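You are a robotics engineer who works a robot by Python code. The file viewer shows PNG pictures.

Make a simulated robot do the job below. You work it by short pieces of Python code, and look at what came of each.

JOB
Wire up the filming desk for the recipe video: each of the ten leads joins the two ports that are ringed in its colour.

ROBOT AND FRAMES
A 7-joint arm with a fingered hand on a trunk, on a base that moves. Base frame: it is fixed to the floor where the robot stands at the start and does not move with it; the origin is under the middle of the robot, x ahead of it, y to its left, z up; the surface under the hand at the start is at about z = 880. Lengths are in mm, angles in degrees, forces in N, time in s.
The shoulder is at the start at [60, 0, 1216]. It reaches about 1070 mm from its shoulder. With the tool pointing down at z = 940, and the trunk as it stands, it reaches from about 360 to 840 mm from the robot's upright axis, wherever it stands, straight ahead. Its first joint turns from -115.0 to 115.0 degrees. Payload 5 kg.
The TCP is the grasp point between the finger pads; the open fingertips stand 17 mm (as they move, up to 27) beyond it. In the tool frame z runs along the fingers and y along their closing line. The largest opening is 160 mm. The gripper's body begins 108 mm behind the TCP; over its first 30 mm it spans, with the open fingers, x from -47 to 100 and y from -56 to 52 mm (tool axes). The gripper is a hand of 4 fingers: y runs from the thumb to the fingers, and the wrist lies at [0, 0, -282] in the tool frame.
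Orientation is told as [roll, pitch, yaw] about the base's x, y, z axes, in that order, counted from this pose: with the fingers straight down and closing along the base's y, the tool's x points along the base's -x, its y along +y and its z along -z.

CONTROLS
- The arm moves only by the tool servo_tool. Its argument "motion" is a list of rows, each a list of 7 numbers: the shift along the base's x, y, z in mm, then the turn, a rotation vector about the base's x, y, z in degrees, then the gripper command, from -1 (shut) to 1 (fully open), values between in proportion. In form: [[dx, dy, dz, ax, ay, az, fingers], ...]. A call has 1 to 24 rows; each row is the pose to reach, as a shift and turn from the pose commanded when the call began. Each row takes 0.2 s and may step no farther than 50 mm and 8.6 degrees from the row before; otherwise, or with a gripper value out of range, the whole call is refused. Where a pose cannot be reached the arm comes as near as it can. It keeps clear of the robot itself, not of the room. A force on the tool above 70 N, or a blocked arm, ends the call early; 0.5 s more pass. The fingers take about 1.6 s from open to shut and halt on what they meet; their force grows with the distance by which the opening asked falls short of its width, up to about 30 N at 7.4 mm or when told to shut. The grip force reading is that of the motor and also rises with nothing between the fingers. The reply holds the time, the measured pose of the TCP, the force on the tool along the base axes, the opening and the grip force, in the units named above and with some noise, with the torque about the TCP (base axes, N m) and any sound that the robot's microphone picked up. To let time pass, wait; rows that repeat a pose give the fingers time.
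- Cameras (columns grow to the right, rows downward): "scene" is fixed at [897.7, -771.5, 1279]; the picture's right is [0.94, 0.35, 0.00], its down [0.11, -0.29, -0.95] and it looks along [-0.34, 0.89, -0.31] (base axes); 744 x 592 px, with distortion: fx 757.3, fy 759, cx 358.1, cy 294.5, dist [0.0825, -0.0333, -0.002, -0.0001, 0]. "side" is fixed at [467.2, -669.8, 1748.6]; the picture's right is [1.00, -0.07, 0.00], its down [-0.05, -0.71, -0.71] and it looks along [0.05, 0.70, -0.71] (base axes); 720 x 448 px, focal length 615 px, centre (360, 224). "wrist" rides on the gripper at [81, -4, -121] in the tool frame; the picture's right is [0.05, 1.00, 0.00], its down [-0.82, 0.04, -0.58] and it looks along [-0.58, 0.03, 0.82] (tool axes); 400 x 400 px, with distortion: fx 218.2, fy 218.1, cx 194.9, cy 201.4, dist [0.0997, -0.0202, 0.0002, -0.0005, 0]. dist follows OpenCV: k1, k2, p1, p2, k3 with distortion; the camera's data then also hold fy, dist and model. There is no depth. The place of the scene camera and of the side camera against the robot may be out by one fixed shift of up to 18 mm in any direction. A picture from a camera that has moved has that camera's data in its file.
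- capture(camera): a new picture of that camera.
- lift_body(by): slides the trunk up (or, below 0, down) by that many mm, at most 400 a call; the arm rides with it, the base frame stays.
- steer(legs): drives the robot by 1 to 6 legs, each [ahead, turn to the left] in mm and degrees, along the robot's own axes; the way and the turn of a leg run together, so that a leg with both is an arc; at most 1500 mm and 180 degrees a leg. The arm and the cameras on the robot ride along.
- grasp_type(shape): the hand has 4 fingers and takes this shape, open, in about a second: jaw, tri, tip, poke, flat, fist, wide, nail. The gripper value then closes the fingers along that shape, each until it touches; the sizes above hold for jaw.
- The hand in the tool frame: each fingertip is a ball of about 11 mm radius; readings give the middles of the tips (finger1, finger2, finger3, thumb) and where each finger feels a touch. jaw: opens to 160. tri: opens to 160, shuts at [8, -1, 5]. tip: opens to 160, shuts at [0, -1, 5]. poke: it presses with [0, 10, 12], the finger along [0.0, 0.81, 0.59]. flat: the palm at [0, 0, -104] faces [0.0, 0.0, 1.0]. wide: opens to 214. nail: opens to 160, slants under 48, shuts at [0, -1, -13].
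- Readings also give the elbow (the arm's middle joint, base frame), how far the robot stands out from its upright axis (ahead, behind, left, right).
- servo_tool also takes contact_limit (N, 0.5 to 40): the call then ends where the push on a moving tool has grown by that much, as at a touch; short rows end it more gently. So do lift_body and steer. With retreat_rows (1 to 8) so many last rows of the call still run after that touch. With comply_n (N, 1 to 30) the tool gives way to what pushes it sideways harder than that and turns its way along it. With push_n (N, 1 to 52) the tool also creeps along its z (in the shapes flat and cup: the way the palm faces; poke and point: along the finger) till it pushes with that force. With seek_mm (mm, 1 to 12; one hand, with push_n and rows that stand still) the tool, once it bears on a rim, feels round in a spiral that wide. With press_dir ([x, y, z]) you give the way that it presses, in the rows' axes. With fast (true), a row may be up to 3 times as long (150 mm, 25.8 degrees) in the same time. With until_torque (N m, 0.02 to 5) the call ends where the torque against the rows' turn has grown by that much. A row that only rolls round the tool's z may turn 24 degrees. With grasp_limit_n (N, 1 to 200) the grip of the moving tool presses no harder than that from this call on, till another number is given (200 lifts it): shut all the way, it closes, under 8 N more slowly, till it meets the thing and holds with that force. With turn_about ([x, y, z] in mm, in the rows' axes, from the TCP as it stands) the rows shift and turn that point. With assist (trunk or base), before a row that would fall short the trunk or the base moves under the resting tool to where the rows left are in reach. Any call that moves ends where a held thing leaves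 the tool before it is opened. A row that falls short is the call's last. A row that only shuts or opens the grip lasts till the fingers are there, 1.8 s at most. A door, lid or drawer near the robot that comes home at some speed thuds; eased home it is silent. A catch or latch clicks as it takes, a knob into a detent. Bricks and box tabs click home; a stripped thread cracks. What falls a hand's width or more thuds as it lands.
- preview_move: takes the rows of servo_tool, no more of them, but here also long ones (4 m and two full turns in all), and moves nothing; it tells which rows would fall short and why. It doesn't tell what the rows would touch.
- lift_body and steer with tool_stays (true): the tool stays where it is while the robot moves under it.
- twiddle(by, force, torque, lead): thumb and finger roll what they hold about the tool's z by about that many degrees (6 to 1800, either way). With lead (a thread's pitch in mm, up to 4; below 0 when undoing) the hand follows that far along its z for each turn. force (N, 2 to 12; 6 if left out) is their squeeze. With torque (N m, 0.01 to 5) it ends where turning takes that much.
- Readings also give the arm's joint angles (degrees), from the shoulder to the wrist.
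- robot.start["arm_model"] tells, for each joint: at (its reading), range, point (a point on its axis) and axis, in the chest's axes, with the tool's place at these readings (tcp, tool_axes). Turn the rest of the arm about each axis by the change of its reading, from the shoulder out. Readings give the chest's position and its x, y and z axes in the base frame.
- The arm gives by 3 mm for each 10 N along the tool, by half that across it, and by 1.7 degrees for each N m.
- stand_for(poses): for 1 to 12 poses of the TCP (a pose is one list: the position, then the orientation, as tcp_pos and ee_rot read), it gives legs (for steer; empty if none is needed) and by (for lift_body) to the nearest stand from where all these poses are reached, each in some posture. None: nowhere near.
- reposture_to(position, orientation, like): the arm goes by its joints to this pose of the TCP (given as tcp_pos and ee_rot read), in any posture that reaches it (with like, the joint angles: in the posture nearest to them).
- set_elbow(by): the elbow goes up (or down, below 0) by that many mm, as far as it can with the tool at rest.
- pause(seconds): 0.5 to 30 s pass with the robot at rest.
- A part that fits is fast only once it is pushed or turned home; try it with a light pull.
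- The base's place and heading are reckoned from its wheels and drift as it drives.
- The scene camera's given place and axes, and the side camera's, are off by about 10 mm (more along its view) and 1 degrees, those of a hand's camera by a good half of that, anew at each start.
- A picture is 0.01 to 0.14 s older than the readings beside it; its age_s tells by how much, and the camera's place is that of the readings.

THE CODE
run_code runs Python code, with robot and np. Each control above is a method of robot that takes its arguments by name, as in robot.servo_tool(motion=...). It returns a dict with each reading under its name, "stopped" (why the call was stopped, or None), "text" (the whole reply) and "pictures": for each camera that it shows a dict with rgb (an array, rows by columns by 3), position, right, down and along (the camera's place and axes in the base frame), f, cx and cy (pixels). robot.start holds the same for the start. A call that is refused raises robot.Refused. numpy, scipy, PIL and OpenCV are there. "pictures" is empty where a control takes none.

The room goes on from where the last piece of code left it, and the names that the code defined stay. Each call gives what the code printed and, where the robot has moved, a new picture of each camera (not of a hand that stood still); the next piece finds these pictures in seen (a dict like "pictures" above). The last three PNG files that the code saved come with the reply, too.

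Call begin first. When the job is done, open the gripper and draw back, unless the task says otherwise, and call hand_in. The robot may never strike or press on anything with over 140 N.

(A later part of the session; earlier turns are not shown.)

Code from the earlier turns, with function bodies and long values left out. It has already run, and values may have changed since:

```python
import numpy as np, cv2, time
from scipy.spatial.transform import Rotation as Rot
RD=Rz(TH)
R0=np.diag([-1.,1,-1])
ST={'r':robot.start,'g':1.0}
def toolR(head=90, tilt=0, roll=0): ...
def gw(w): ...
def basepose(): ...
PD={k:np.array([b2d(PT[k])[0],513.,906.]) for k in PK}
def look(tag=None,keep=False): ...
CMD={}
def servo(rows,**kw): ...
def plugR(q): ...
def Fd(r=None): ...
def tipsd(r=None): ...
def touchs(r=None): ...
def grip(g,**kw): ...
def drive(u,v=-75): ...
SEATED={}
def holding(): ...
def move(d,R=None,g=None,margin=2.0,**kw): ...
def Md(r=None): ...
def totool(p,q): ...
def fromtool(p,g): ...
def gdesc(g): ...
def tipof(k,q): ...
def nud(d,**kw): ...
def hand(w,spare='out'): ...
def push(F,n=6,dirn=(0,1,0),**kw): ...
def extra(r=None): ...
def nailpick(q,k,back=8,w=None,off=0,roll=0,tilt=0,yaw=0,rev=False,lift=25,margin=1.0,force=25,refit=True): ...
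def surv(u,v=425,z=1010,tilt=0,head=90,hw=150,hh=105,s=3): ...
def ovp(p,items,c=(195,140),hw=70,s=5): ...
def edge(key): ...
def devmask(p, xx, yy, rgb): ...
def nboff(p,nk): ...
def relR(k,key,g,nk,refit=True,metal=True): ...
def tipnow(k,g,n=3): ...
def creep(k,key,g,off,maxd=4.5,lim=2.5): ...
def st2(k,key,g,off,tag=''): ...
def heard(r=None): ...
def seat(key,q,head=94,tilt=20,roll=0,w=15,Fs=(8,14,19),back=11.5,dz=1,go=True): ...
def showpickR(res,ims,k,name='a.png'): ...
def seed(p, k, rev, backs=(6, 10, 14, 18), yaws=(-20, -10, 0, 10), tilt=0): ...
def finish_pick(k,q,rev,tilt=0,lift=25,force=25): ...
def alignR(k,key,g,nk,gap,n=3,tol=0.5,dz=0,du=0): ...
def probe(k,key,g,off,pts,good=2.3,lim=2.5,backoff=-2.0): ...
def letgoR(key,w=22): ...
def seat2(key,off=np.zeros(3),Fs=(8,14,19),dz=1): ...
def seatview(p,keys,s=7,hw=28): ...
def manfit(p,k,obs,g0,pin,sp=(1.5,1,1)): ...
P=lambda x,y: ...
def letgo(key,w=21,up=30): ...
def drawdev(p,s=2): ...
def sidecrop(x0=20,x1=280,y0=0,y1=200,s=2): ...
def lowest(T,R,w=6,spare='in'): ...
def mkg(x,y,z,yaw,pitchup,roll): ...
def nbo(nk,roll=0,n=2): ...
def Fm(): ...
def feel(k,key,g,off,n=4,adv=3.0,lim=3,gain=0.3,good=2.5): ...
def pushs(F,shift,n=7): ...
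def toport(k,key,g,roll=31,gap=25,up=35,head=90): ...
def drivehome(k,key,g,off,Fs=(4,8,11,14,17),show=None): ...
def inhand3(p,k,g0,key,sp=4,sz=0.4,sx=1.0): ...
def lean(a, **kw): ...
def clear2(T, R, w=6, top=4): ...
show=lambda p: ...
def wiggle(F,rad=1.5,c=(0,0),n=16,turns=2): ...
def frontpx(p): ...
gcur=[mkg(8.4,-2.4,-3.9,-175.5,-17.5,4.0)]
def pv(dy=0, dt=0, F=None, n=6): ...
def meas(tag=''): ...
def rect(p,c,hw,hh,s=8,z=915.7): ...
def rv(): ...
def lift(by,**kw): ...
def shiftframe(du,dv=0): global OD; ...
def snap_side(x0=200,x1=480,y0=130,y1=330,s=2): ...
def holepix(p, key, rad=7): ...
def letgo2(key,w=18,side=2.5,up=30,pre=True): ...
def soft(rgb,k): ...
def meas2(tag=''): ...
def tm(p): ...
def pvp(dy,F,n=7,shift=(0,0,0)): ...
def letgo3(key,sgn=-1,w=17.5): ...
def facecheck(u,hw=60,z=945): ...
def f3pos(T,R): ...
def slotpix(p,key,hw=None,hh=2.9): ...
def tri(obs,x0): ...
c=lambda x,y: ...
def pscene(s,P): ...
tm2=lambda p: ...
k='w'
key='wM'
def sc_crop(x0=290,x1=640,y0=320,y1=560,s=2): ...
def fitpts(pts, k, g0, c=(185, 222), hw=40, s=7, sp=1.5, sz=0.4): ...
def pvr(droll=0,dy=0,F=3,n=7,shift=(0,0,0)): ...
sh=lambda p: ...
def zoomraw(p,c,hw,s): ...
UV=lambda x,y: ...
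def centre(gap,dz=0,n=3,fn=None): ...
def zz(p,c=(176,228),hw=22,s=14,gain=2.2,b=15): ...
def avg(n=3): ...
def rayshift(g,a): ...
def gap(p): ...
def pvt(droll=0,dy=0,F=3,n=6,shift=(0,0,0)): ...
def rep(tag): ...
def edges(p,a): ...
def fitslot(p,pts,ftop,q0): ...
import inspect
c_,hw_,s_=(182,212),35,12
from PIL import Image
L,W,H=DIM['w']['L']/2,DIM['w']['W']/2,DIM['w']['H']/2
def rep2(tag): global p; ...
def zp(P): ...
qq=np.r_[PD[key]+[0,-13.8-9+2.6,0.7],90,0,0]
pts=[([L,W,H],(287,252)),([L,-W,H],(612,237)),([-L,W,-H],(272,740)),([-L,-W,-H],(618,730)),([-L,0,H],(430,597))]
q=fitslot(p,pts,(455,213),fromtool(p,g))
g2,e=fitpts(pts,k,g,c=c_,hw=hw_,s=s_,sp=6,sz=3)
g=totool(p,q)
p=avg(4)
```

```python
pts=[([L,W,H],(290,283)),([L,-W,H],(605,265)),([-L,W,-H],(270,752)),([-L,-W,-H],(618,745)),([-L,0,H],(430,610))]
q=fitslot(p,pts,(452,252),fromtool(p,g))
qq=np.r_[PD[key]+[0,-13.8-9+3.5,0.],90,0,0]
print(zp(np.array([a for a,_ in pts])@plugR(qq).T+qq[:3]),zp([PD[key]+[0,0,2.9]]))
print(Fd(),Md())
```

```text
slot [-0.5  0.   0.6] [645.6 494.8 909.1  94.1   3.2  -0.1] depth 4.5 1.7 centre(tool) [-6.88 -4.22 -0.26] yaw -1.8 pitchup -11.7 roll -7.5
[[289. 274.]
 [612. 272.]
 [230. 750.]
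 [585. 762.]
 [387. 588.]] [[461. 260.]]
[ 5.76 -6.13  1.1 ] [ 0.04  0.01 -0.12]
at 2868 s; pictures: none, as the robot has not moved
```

```python
g=totool(p,q); gcur[0]=g; ims=[]
pvt(0,-2,5,shift=(0.3,0,1.0)); rep2('a')
r=pushs(9,(0,0,0.6)); hh=heard(r); rep2('9')
p=avg(4); Image.fromarray(zz(p,c=c_,hw=hw_,s=s_,gain=1.5)).save('z.png')
print(fromtool(p,g).round(1),touchs(),hh)
```

```text
a tip [0.14 5.45 1.47] F [ 3.25 -4.84 -2.4 ] M [-0.04  0.05 -0.1 ] [1, 3] w 6.9 21.8 []
   gap (np.float64(224.0), np.float64(9.72)) hand [642.52 488.53 907.5 ] [(0.2, 'finger', 'plugvM'), (4.3, 'finger', 'srvM')]
  9 tip [0.56 5.7  1.65] F [ 3.71 -8.36 -0.2 ] M [ 0.04  0.02 -0.13] [1, 3] w 6.9 21.8 []
   gap (np.float64(223.5), np.float64(9.23)) hand [642.57 489.09 907.8 ] [(0.4, 'finger', 'plugvM'), (4.6, 'finger', 'srvM')]
[646.2 495.9 910.2  91.9   3.   -0.1] [None, [1.3, 6.6, -2.5], None, [-3.1, -12.6, -2.0]] False
at 2871 s; pictures: scene, wrist, side, z.png
```

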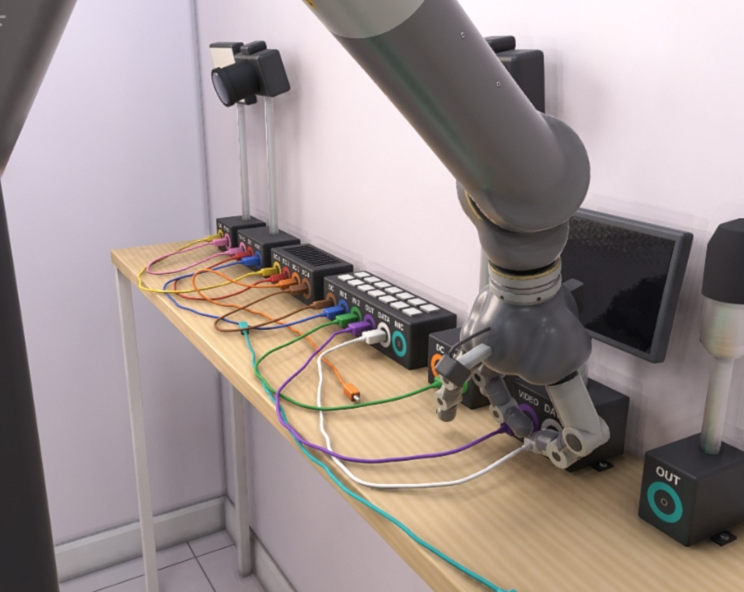

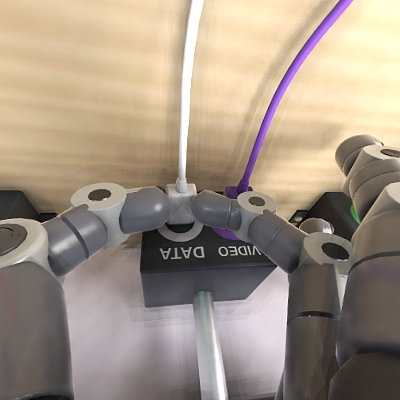

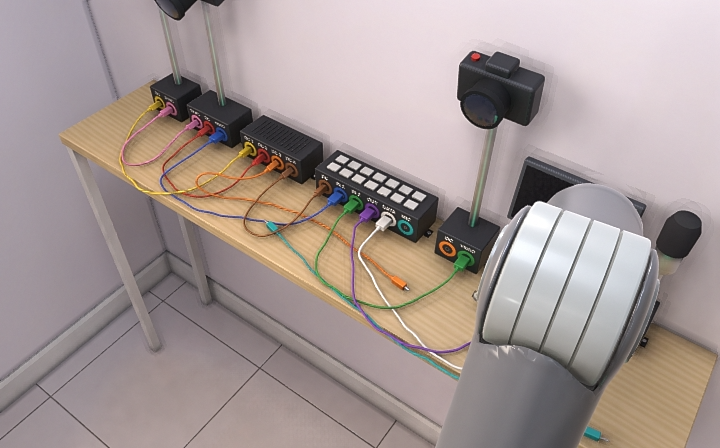

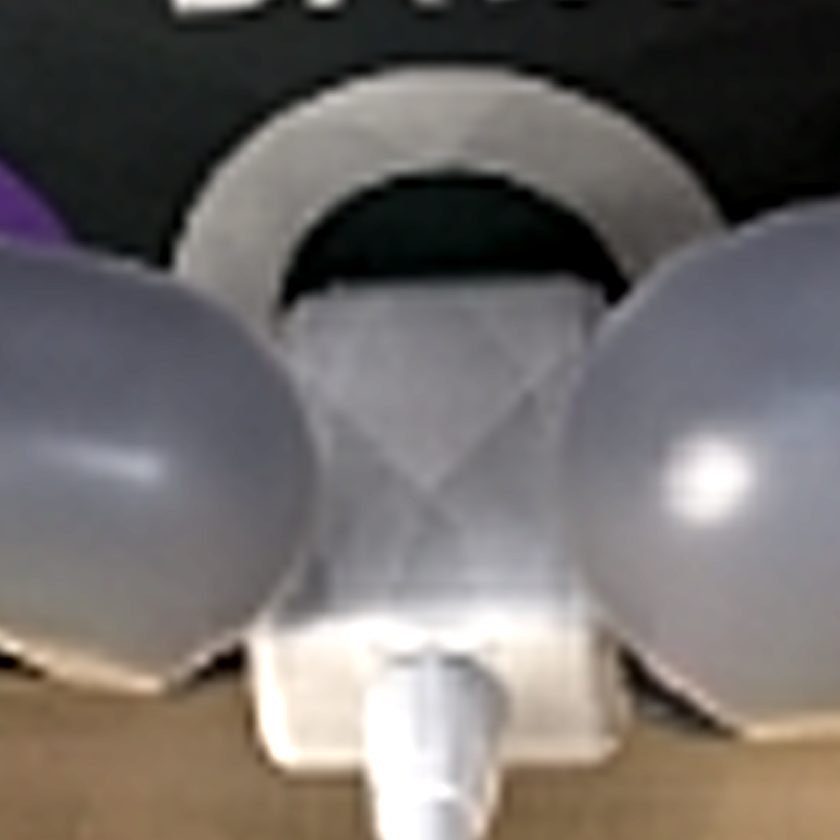

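```python
ims=[]
for F in (12,15):
    r=pushs(F,(0,0,0.2)); hh=heard(r); gp=rep2(str(F)); print(hh,touchs())
    if hh or not holding() or ST['r']['grip_width']<6: break
p=avg(3); Image.fromarray(zz(p,c=c_,hw=hw_,s=s_,gain=1.5)).save('z.png')
```

```text
12 tip [-0.88  8.33  1.24] F [ 4.89 -9.46  0.7 ] M [ 0.06 -0.02 -0.1 ] [1, 3] w 6.9 22.5 ['heard: snap']
   gap (np.float64(222.4), np.float64(7.53)) hand [640.72 492.24 908.4 ] [(-0.1, 'finger', 'plugvM'), (4.7, 'finger', 'srvM')]
True [None, [0.5, 5.6, -1.5], None, [-3.2, -13.3, -3.2]]
at 2873 s; pictures: scene, wrist, side, z.png
```

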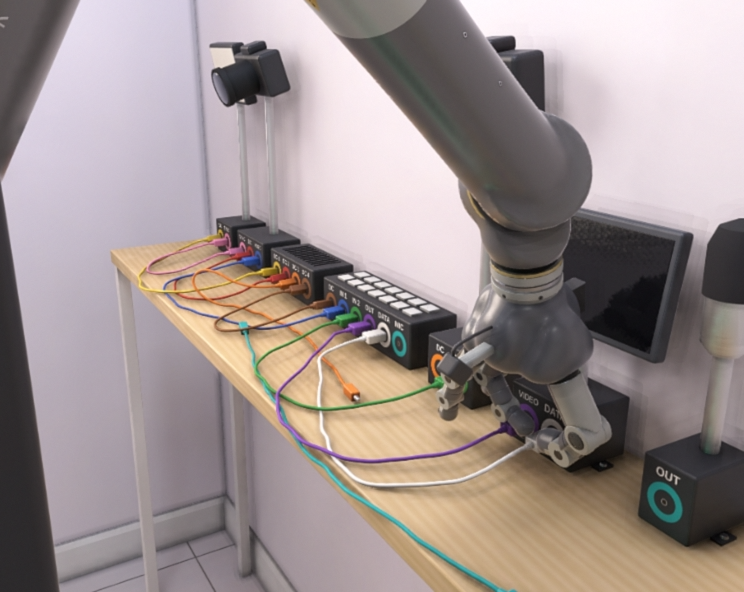

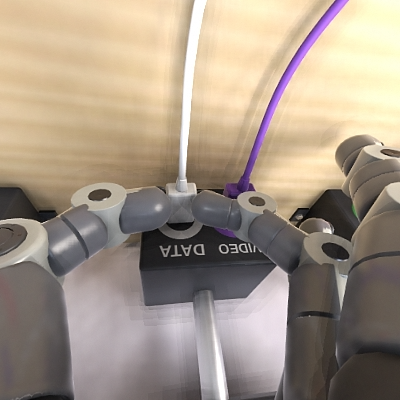

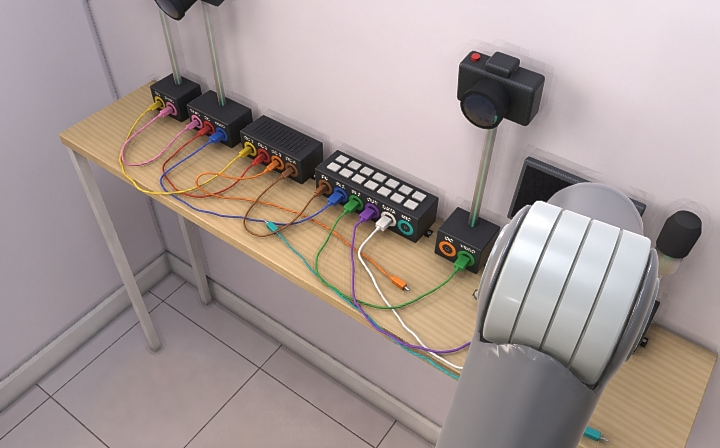

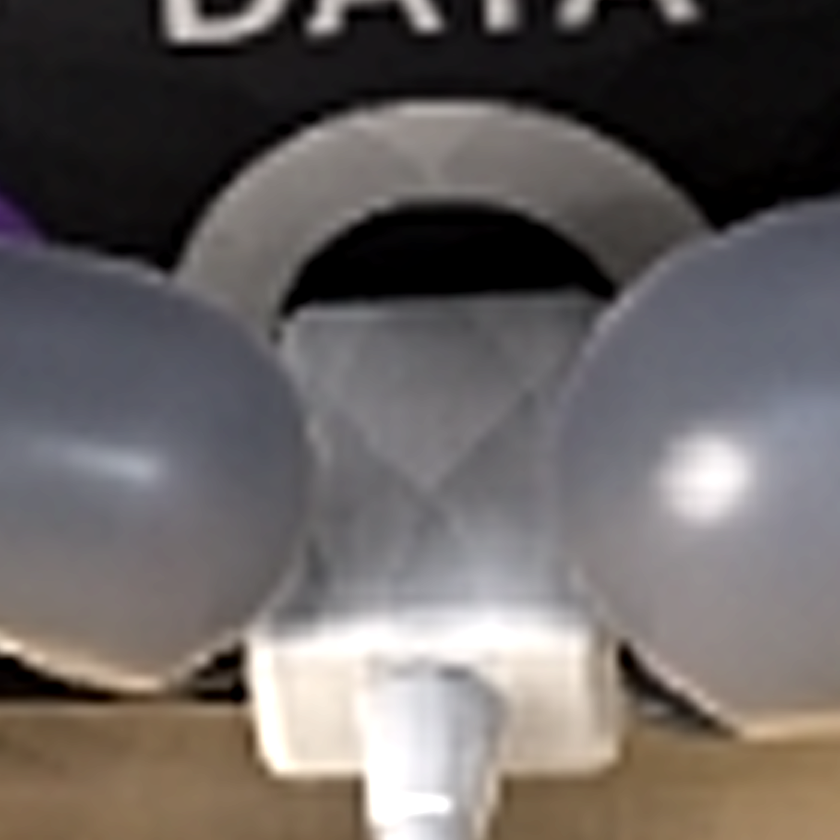

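```python
push(3,n=5); grip(-1,grasp_limit_n=6); print(Fd(),ST['r']['grip_width']); nud([1.5,0,0.5],step=1); print(Fd())
servo([list(RD@np.array([s,0,z]))+[0,0,0,gw(w_)] for s,z,w_ in ((0.7,0.2,11),(1.5,0.5,15),(2.5,1,19),(3.5,1.5,24),(3.5,1.5,24))],grasp_limit_n=200); print(Fd(),touchs(),ST['r']['grip_width'],extra())
p=look(); Image.fromarray(zz(p,c=c_,hw=45,s=8,gain=1.5)).save('z.png')
```

```text
[ 3.67 -4.1   0.5 ] 7.0
[ 2.83 -4.02  0.1 ]
[ 2.47 -0.15 -0.5 ] [None, None, [-37.0, 132.0, -8.0], None] 22.9 []
at 2878 s; pictures: scene, wrist, side, z.png
```

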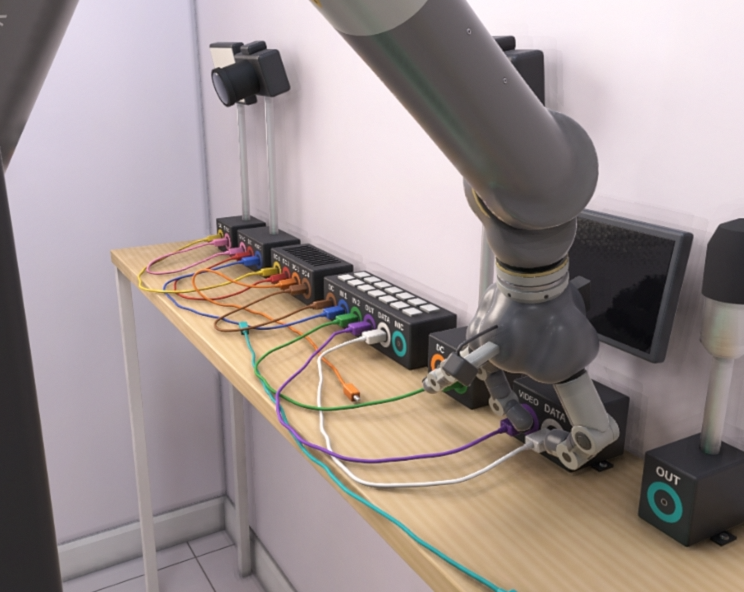

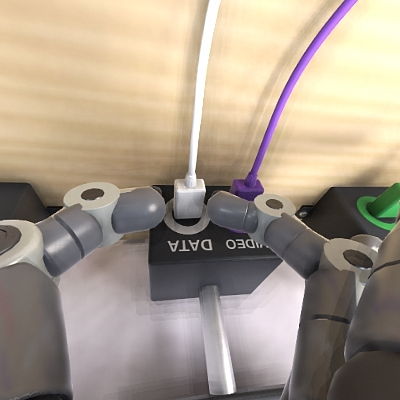

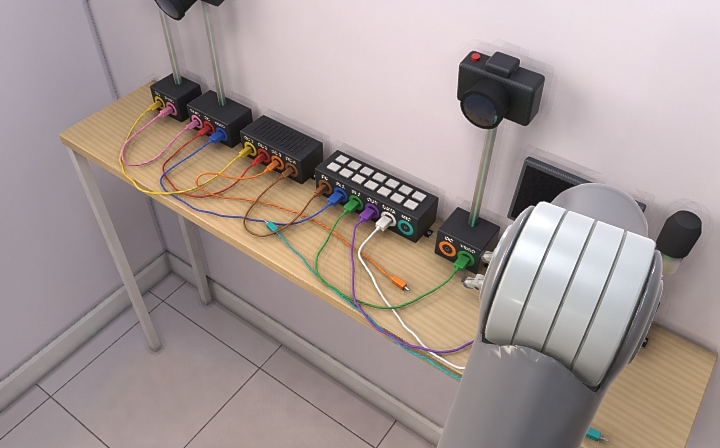

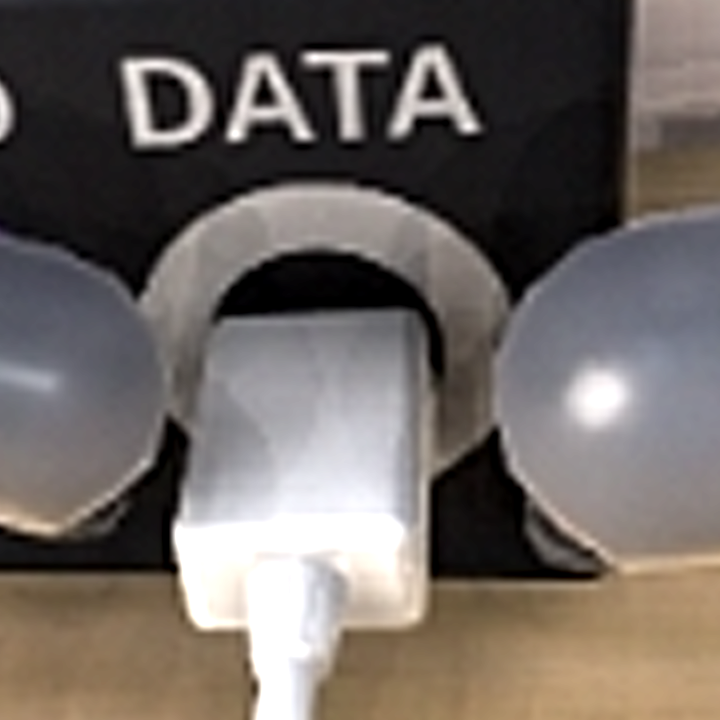

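```python
z=RD.T@CMD['R'][:,2]; nud([1.5,-1,2],step=1); print(Fd(),touchs()); nud(-z*10+[1,-3,0],step=3); print(Fd(),touchs()); nud(-z*25+[0,-10,0],step=6); print(Fd(),touchs(),extra()); SEATED[key]=1
move([645,430,990],toolR(90,10,0)); p=look()
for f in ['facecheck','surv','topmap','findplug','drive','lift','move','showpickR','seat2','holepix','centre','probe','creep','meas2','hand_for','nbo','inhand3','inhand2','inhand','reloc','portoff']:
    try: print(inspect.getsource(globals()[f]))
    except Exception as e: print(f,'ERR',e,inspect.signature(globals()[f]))
```

```text
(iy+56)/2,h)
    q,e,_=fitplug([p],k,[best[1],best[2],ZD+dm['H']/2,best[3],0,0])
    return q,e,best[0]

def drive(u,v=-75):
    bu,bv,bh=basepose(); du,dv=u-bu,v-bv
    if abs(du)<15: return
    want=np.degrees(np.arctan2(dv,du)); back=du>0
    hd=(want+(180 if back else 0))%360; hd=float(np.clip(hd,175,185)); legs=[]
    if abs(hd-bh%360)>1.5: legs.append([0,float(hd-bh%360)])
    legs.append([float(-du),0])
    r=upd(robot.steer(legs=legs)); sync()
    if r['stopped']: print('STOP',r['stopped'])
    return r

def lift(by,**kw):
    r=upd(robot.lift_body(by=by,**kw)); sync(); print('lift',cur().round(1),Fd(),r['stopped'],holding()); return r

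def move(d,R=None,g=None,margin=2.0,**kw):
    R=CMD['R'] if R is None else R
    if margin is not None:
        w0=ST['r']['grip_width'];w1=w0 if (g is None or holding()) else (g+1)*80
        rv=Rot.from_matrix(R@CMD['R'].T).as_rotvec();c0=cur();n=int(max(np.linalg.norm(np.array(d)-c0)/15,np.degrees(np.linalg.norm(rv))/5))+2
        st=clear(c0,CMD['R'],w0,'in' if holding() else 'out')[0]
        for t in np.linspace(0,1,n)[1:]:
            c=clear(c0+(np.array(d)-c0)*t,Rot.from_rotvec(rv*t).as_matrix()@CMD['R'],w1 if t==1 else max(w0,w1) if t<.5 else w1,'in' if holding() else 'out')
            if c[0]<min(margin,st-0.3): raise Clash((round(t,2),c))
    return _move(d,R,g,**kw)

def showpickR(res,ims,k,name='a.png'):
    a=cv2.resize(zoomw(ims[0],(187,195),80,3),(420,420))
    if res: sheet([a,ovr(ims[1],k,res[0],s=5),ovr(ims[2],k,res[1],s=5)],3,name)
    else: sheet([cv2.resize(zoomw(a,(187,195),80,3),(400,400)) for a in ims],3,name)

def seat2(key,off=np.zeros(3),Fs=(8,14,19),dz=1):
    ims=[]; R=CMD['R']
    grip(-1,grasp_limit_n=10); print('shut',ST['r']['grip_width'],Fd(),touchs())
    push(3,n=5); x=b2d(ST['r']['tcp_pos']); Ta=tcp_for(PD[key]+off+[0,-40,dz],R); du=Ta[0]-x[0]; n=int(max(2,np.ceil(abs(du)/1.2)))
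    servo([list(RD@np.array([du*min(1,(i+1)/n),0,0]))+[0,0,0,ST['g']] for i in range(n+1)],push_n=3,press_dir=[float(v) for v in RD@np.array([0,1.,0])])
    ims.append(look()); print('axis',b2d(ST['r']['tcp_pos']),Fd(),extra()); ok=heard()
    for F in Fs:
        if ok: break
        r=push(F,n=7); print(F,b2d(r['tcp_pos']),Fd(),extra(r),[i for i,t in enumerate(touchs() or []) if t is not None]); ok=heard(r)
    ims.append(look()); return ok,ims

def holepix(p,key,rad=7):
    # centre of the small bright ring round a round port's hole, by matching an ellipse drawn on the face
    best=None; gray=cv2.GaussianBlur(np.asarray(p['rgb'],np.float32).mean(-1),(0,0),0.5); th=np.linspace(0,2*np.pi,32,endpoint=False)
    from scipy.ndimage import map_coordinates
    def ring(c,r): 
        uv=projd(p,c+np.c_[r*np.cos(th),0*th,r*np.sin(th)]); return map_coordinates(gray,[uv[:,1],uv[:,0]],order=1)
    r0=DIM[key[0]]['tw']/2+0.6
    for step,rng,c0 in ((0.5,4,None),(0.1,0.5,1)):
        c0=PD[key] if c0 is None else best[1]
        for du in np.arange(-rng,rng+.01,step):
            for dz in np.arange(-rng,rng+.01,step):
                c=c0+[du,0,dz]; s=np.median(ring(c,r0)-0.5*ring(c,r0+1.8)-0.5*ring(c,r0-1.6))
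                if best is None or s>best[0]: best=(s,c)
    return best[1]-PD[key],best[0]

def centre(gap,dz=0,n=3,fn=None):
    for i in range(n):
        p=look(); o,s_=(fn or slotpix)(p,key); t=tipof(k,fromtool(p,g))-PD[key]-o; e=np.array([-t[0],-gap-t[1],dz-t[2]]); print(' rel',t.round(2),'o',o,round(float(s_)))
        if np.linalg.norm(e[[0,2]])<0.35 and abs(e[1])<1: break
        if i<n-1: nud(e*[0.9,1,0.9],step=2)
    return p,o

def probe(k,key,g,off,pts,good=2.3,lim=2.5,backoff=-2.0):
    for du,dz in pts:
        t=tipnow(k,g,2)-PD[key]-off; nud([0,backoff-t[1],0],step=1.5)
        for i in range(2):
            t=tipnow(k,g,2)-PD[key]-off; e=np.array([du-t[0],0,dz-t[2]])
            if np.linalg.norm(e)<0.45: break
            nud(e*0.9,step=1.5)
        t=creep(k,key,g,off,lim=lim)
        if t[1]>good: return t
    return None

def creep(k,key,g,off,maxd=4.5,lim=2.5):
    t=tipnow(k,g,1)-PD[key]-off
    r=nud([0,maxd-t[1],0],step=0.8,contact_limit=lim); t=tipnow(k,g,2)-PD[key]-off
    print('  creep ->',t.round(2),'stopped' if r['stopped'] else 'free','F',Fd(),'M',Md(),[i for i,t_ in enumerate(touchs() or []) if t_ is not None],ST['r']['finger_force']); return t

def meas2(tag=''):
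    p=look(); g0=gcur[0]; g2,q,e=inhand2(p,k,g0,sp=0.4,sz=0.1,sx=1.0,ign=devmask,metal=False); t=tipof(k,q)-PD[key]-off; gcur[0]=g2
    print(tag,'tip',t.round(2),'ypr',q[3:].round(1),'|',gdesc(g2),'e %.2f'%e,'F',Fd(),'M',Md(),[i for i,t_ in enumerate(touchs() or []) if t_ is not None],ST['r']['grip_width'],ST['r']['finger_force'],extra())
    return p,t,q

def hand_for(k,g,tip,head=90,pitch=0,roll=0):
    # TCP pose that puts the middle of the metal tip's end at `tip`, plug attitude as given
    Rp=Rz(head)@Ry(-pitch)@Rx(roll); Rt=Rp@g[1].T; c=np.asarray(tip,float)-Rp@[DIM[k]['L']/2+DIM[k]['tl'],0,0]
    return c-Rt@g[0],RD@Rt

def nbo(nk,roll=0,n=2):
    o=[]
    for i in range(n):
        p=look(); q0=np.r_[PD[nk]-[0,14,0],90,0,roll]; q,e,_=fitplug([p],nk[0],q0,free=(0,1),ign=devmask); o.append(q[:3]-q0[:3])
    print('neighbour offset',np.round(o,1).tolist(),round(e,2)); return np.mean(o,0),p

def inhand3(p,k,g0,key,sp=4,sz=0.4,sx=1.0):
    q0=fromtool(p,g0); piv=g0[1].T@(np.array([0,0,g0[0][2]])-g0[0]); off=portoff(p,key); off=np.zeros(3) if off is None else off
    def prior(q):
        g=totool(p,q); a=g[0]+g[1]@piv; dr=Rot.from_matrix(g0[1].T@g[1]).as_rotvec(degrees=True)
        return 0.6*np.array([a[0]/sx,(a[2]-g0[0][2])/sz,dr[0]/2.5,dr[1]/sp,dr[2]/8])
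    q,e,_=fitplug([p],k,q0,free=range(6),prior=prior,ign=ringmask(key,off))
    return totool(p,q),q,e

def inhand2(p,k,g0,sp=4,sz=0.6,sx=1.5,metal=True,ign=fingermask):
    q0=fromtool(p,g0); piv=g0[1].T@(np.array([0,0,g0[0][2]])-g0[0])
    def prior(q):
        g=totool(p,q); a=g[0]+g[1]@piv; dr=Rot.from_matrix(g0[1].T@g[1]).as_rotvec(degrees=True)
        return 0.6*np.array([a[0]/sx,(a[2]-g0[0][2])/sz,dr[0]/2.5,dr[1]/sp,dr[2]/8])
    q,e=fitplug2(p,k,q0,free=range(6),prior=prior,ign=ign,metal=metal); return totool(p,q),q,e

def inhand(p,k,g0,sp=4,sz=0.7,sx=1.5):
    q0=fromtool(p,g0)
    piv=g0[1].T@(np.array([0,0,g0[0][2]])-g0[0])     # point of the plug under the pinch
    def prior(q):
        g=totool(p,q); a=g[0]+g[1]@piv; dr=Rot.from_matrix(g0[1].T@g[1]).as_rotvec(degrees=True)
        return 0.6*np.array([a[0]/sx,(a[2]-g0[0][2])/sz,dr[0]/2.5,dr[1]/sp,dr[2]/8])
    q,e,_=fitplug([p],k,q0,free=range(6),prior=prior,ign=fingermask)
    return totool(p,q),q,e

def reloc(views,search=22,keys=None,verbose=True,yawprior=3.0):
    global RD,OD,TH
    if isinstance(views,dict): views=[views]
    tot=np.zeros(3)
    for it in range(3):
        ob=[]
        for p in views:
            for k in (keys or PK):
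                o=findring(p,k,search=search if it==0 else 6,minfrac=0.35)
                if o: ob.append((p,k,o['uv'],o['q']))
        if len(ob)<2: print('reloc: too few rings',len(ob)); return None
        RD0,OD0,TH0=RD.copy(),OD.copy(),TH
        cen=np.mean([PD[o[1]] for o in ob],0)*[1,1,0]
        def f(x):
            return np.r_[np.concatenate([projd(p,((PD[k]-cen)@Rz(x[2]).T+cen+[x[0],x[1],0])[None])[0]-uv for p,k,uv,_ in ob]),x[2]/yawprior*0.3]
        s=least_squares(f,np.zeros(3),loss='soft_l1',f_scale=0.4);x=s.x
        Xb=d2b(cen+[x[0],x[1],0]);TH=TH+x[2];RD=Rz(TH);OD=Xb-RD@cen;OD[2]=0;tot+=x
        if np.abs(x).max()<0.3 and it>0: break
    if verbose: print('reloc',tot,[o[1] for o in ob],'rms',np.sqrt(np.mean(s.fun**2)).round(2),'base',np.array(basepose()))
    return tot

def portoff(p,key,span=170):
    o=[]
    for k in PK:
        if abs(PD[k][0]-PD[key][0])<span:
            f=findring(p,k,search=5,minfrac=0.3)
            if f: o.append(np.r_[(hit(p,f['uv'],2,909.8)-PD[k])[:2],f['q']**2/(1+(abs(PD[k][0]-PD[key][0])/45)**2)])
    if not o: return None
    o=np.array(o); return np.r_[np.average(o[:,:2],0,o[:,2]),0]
at 2882 s; pictures: scene, wrist, side
```

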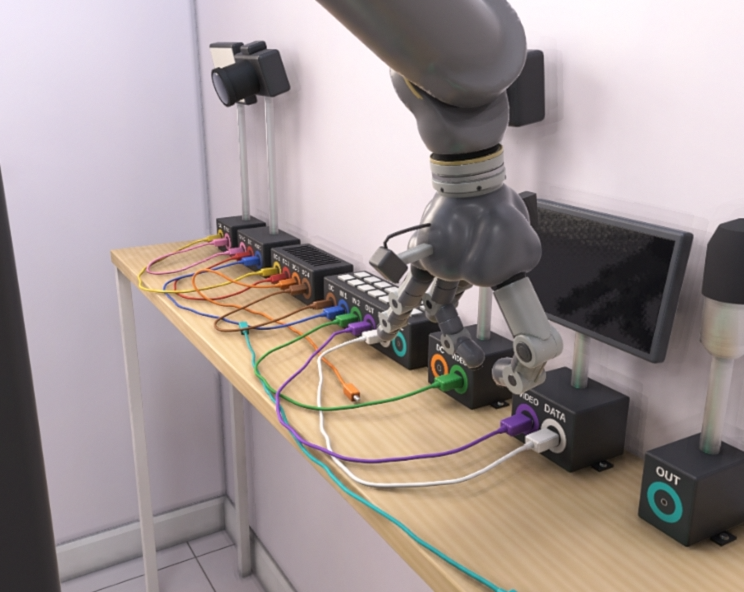

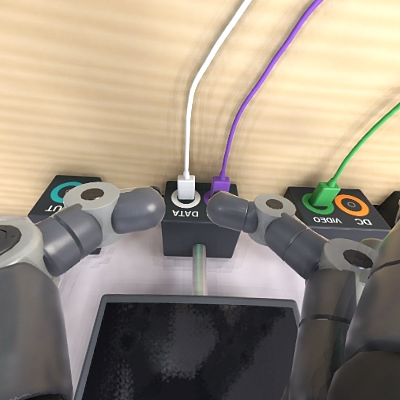

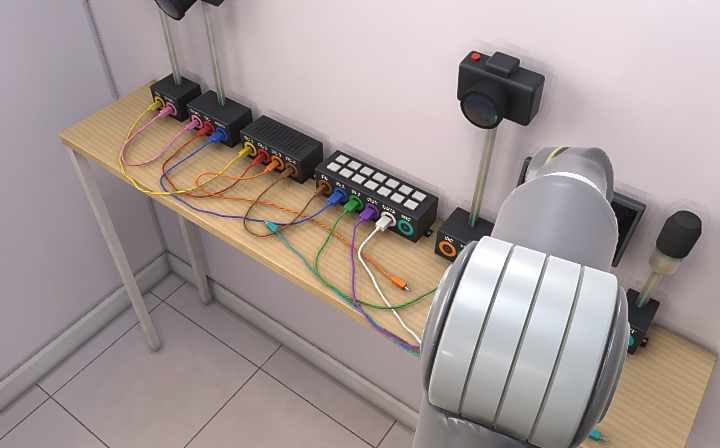

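```python
import linecache,re
ks=[k_ for k_ in linecache.cache if str(k_).startswith('code')]
print(len(ks),ks[:3],ks[-3:])
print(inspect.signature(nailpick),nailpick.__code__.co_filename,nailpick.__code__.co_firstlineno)
n=0
for k_ in ks:
    e=linecache.cache[k_]
    if len(e)<3: continue
    for l in e[2]:
        if 'nailpick(' in l: print(k_,l.strip()[:230]); n+=1
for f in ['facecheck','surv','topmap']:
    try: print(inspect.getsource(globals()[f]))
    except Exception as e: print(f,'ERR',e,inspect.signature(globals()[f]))
```

```text
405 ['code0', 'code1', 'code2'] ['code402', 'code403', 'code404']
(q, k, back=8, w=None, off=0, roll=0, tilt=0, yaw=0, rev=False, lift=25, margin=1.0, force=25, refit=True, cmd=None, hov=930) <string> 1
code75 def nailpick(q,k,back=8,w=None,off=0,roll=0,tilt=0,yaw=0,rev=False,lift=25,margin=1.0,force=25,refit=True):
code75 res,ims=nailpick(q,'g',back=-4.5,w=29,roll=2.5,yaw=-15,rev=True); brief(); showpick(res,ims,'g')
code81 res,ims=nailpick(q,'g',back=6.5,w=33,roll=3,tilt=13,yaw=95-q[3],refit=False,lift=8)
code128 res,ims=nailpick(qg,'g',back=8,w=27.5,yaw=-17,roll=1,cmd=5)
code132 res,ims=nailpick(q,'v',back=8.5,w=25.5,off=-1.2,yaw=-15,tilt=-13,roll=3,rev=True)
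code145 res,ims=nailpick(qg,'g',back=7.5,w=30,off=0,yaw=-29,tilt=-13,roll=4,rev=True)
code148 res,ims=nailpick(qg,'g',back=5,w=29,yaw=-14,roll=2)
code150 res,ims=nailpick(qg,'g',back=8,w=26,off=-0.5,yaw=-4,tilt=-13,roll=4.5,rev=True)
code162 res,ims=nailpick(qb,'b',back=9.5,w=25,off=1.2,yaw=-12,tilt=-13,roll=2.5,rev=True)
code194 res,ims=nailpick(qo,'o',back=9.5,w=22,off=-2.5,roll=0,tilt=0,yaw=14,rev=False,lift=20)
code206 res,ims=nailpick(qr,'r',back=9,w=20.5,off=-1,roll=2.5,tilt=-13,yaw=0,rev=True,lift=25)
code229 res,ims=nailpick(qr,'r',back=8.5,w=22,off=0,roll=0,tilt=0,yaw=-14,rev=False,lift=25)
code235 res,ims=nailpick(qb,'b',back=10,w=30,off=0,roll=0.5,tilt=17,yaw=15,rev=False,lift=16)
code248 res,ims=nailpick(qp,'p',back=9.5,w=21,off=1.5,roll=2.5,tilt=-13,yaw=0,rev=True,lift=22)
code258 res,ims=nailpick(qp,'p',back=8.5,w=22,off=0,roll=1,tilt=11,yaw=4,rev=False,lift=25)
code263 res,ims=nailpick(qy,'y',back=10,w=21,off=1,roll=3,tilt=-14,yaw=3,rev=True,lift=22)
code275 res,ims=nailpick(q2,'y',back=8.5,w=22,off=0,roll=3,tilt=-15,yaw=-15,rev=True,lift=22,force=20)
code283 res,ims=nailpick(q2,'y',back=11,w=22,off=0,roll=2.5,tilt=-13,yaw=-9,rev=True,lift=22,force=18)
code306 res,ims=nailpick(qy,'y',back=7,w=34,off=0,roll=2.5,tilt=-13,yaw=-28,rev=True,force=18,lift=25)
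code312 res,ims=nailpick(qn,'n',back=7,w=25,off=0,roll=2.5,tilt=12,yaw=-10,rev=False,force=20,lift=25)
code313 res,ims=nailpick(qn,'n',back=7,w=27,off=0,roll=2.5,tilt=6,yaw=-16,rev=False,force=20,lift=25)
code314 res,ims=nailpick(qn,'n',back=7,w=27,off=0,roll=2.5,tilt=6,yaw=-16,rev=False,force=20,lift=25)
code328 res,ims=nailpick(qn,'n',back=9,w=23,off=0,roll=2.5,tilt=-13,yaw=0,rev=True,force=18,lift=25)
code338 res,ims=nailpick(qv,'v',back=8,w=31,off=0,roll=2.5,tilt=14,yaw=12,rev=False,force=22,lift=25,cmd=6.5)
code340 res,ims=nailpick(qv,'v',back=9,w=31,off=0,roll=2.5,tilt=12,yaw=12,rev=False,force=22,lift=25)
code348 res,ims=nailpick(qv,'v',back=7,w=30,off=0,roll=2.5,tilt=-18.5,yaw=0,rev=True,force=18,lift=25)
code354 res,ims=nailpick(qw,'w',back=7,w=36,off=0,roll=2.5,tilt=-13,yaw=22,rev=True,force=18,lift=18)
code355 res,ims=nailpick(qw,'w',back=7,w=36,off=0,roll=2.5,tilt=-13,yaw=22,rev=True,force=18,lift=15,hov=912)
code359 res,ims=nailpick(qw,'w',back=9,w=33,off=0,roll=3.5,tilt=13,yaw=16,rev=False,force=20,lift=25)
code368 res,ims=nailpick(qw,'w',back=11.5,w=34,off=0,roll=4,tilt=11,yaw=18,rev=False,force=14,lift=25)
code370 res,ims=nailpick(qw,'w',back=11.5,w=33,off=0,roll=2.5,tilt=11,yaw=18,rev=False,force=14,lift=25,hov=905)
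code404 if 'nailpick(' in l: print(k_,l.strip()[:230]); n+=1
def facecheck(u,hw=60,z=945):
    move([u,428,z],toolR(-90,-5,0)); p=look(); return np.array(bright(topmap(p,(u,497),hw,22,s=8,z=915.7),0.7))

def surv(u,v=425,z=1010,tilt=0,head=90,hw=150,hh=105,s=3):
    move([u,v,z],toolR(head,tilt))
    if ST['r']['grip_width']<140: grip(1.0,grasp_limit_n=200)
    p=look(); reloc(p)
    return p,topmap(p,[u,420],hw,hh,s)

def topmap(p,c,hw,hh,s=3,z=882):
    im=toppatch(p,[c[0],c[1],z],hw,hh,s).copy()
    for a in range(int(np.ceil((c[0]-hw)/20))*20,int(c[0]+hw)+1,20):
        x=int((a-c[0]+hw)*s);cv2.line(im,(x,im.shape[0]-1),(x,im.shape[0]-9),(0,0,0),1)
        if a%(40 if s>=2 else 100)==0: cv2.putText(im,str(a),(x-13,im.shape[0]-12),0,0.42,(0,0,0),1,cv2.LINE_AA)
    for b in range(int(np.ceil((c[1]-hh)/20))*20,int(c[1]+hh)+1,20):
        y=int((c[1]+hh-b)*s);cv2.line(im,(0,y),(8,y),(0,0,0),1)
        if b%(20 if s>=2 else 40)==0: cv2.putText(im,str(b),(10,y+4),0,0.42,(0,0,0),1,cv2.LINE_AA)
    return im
at 2882 s; pictures: none, as the robot has not moved
```

```python
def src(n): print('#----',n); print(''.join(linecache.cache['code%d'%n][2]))
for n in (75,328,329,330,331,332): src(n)
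```

```text
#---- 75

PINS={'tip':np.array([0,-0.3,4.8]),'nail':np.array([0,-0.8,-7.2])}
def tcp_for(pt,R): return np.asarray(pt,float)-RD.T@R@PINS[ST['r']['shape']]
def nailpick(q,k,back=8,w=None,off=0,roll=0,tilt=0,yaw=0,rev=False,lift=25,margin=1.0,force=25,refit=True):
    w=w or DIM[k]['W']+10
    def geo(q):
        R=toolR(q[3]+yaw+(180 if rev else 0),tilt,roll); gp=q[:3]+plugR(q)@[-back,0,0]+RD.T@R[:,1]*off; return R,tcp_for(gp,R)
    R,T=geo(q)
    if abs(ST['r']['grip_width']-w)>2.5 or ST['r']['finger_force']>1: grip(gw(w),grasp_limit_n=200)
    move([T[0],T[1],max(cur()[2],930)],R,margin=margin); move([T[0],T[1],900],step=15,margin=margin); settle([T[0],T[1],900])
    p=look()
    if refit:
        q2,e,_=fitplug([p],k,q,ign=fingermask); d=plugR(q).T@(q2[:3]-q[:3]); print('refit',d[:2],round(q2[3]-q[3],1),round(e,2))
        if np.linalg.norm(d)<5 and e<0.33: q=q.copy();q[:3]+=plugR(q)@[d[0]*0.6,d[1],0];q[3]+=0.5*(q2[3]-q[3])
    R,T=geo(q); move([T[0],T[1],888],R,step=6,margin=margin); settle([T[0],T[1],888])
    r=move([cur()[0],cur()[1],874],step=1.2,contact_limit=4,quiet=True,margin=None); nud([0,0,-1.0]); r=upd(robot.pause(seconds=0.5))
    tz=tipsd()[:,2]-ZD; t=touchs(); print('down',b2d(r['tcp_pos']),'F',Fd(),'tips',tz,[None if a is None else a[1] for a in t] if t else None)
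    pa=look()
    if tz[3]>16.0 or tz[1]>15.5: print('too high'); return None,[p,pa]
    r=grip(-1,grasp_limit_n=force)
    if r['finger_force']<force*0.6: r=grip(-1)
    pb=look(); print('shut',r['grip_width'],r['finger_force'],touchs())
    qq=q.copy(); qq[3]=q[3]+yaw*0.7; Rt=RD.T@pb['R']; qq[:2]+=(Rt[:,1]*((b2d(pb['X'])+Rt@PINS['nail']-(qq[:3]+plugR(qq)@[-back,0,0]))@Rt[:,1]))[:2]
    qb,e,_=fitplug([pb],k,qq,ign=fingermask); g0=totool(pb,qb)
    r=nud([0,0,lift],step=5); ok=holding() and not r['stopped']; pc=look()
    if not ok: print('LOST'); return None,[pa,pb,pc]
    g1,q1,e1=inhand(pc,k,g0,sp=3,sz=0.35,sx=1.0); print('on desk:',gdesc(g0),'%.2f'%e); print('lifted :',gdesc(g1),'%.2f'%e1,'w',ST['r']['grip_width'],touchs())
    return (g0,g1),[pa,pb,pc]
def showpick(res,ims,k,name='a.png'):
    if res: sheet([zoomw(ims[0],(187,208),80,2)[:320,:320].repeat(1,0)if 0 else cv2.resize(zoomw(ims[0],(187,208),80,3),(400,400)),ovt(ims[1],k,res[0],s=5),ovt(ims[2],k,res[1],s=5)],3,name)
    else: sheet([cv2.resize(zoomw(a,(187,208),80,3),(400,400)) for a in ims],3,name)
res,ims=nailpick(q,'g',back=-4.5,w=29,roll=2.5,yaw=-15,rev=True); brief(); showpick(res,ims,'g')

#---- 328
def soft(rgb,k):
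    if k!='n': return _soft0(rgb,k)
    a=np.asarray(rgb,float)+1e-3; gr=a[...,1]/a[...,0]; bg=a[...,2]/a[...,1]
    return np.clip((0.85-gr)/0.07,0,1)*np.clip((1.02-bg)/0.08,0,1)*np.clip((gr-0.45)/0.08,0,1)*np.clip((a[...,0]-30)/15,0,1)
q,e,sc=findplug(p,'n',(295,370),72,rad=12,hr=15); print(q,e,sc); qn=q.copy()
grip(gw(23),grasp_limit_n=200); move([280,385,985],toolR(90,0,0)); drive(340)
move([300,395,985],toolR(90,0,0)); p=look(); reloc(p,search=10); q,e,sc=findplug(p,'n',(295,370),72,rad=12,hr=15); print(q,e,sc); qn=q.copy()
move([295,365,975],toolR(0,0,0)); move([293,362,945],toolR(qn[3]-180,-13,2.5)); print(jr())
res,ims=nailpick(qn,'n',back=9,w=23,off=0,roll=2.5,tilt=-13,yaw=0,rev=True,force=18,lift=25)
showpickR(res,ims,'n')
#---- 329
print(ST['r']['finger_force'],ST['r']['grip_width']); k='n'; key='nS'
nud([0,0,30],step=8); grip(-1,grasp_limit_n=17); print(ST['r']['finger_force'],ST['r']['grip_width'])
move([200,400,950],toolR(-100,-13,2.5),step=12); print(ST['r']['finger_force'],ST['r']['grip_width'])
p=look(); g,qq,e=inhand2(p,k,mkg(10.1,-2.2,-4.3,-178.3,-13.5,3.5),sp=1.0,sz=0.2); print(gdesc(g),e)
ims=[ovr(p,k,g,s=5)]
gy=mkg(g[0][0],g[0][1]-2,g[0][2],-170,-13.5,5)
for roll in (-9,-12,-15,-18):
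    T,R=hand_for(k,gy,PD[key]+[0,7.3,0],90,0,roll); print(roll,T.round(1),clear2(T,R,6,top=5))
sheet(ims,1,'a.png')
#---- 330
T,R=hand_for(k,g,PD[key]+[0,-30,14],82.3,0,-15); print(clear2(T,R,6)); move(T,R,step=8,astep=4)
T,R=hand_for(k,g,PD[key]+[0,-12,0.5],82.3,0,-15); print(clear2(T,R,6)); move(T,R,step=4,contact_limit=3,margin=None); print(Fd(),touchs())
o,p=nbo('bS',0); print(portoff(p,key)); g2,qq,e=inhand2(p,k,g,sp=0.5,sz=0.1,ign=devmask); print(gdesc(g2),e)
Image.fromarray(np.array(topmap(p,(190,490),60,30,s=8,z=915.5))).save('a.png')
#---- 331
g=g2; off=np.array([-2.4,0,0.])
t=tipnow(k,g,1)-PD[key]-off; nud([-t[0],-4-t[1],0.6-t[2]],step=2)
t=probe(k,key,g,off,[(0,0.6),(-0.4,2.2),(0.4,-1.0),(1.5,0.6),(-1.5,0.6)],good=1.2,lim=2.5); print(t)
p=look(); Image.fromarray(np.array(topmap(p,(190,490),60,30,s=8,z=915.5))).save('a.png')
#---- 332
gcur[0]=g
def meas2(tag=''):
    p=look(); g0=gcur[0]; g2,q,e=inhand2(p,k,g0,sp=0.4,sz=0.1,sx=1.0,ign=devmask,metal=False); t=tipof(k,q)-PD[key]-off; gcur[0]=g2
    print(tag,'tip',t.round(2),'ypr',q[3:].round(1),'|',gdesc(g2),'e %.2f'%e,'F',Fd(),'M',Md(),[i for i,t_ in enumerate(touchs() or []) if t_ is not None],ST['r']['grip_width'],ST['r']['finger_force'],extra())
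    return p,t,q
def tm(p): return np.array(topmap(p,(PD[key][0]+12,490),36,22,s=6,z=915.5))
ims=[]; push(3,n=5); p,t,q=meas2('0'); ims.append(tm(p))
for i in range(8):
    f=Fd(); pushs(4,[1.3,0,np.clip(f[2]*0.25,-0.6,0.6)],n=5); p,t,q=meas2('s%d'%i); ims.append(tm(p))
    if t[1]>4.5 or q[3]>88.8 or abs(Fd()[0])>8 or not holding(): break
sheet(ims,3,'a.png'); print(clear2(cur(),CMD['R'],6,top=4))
at 2882 s; pictures: none, as the robot has not moved
```

```python
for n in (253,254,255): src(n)
move([660,395,1005],toolR(90,0,0)); drive(500); p,im=surv(420); Image.fromarray(im).save('a.png'); print(basepose())
```

```text
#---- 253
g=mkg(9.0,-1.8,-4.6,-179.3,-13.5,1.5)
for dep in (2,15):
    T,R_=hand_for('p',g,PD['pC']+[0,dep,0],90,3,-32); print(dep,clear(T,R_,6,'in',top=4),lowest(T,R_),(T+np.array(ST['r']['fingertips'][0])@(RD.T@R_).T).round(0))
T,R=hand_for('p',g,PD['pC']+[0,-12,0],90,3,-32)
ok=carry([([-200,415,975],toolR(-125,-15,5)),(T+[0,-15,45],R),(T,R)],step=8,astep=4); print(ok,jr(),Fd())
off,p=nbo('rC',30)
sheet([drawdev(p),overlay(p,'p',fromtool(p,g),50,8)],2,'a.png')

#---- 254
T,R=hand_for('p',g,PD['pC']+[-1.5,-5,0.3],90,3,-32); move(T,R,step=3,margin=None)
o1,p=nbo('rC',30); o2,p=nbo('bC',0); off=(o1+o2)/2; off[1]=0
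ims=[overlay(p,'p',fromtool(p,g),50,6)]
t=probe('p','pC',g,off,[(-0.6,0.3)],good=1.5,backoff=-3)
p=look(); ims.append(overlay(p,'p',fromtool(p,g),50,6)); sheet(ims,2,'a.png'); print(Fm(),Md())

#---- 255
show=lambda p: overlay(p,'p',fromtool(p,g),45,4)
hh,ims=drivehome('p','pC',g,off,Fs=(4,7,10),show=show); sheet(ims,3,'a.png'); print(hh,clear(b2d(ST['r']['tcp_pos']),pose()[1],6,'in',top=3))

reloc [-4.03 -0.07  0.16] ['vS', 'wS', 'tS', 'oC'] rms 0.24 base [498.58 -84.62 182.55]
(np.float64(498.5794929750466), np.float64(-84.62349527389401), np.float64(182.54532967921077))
at 2888 s; pictures: scene, wrist, side, a.png
```

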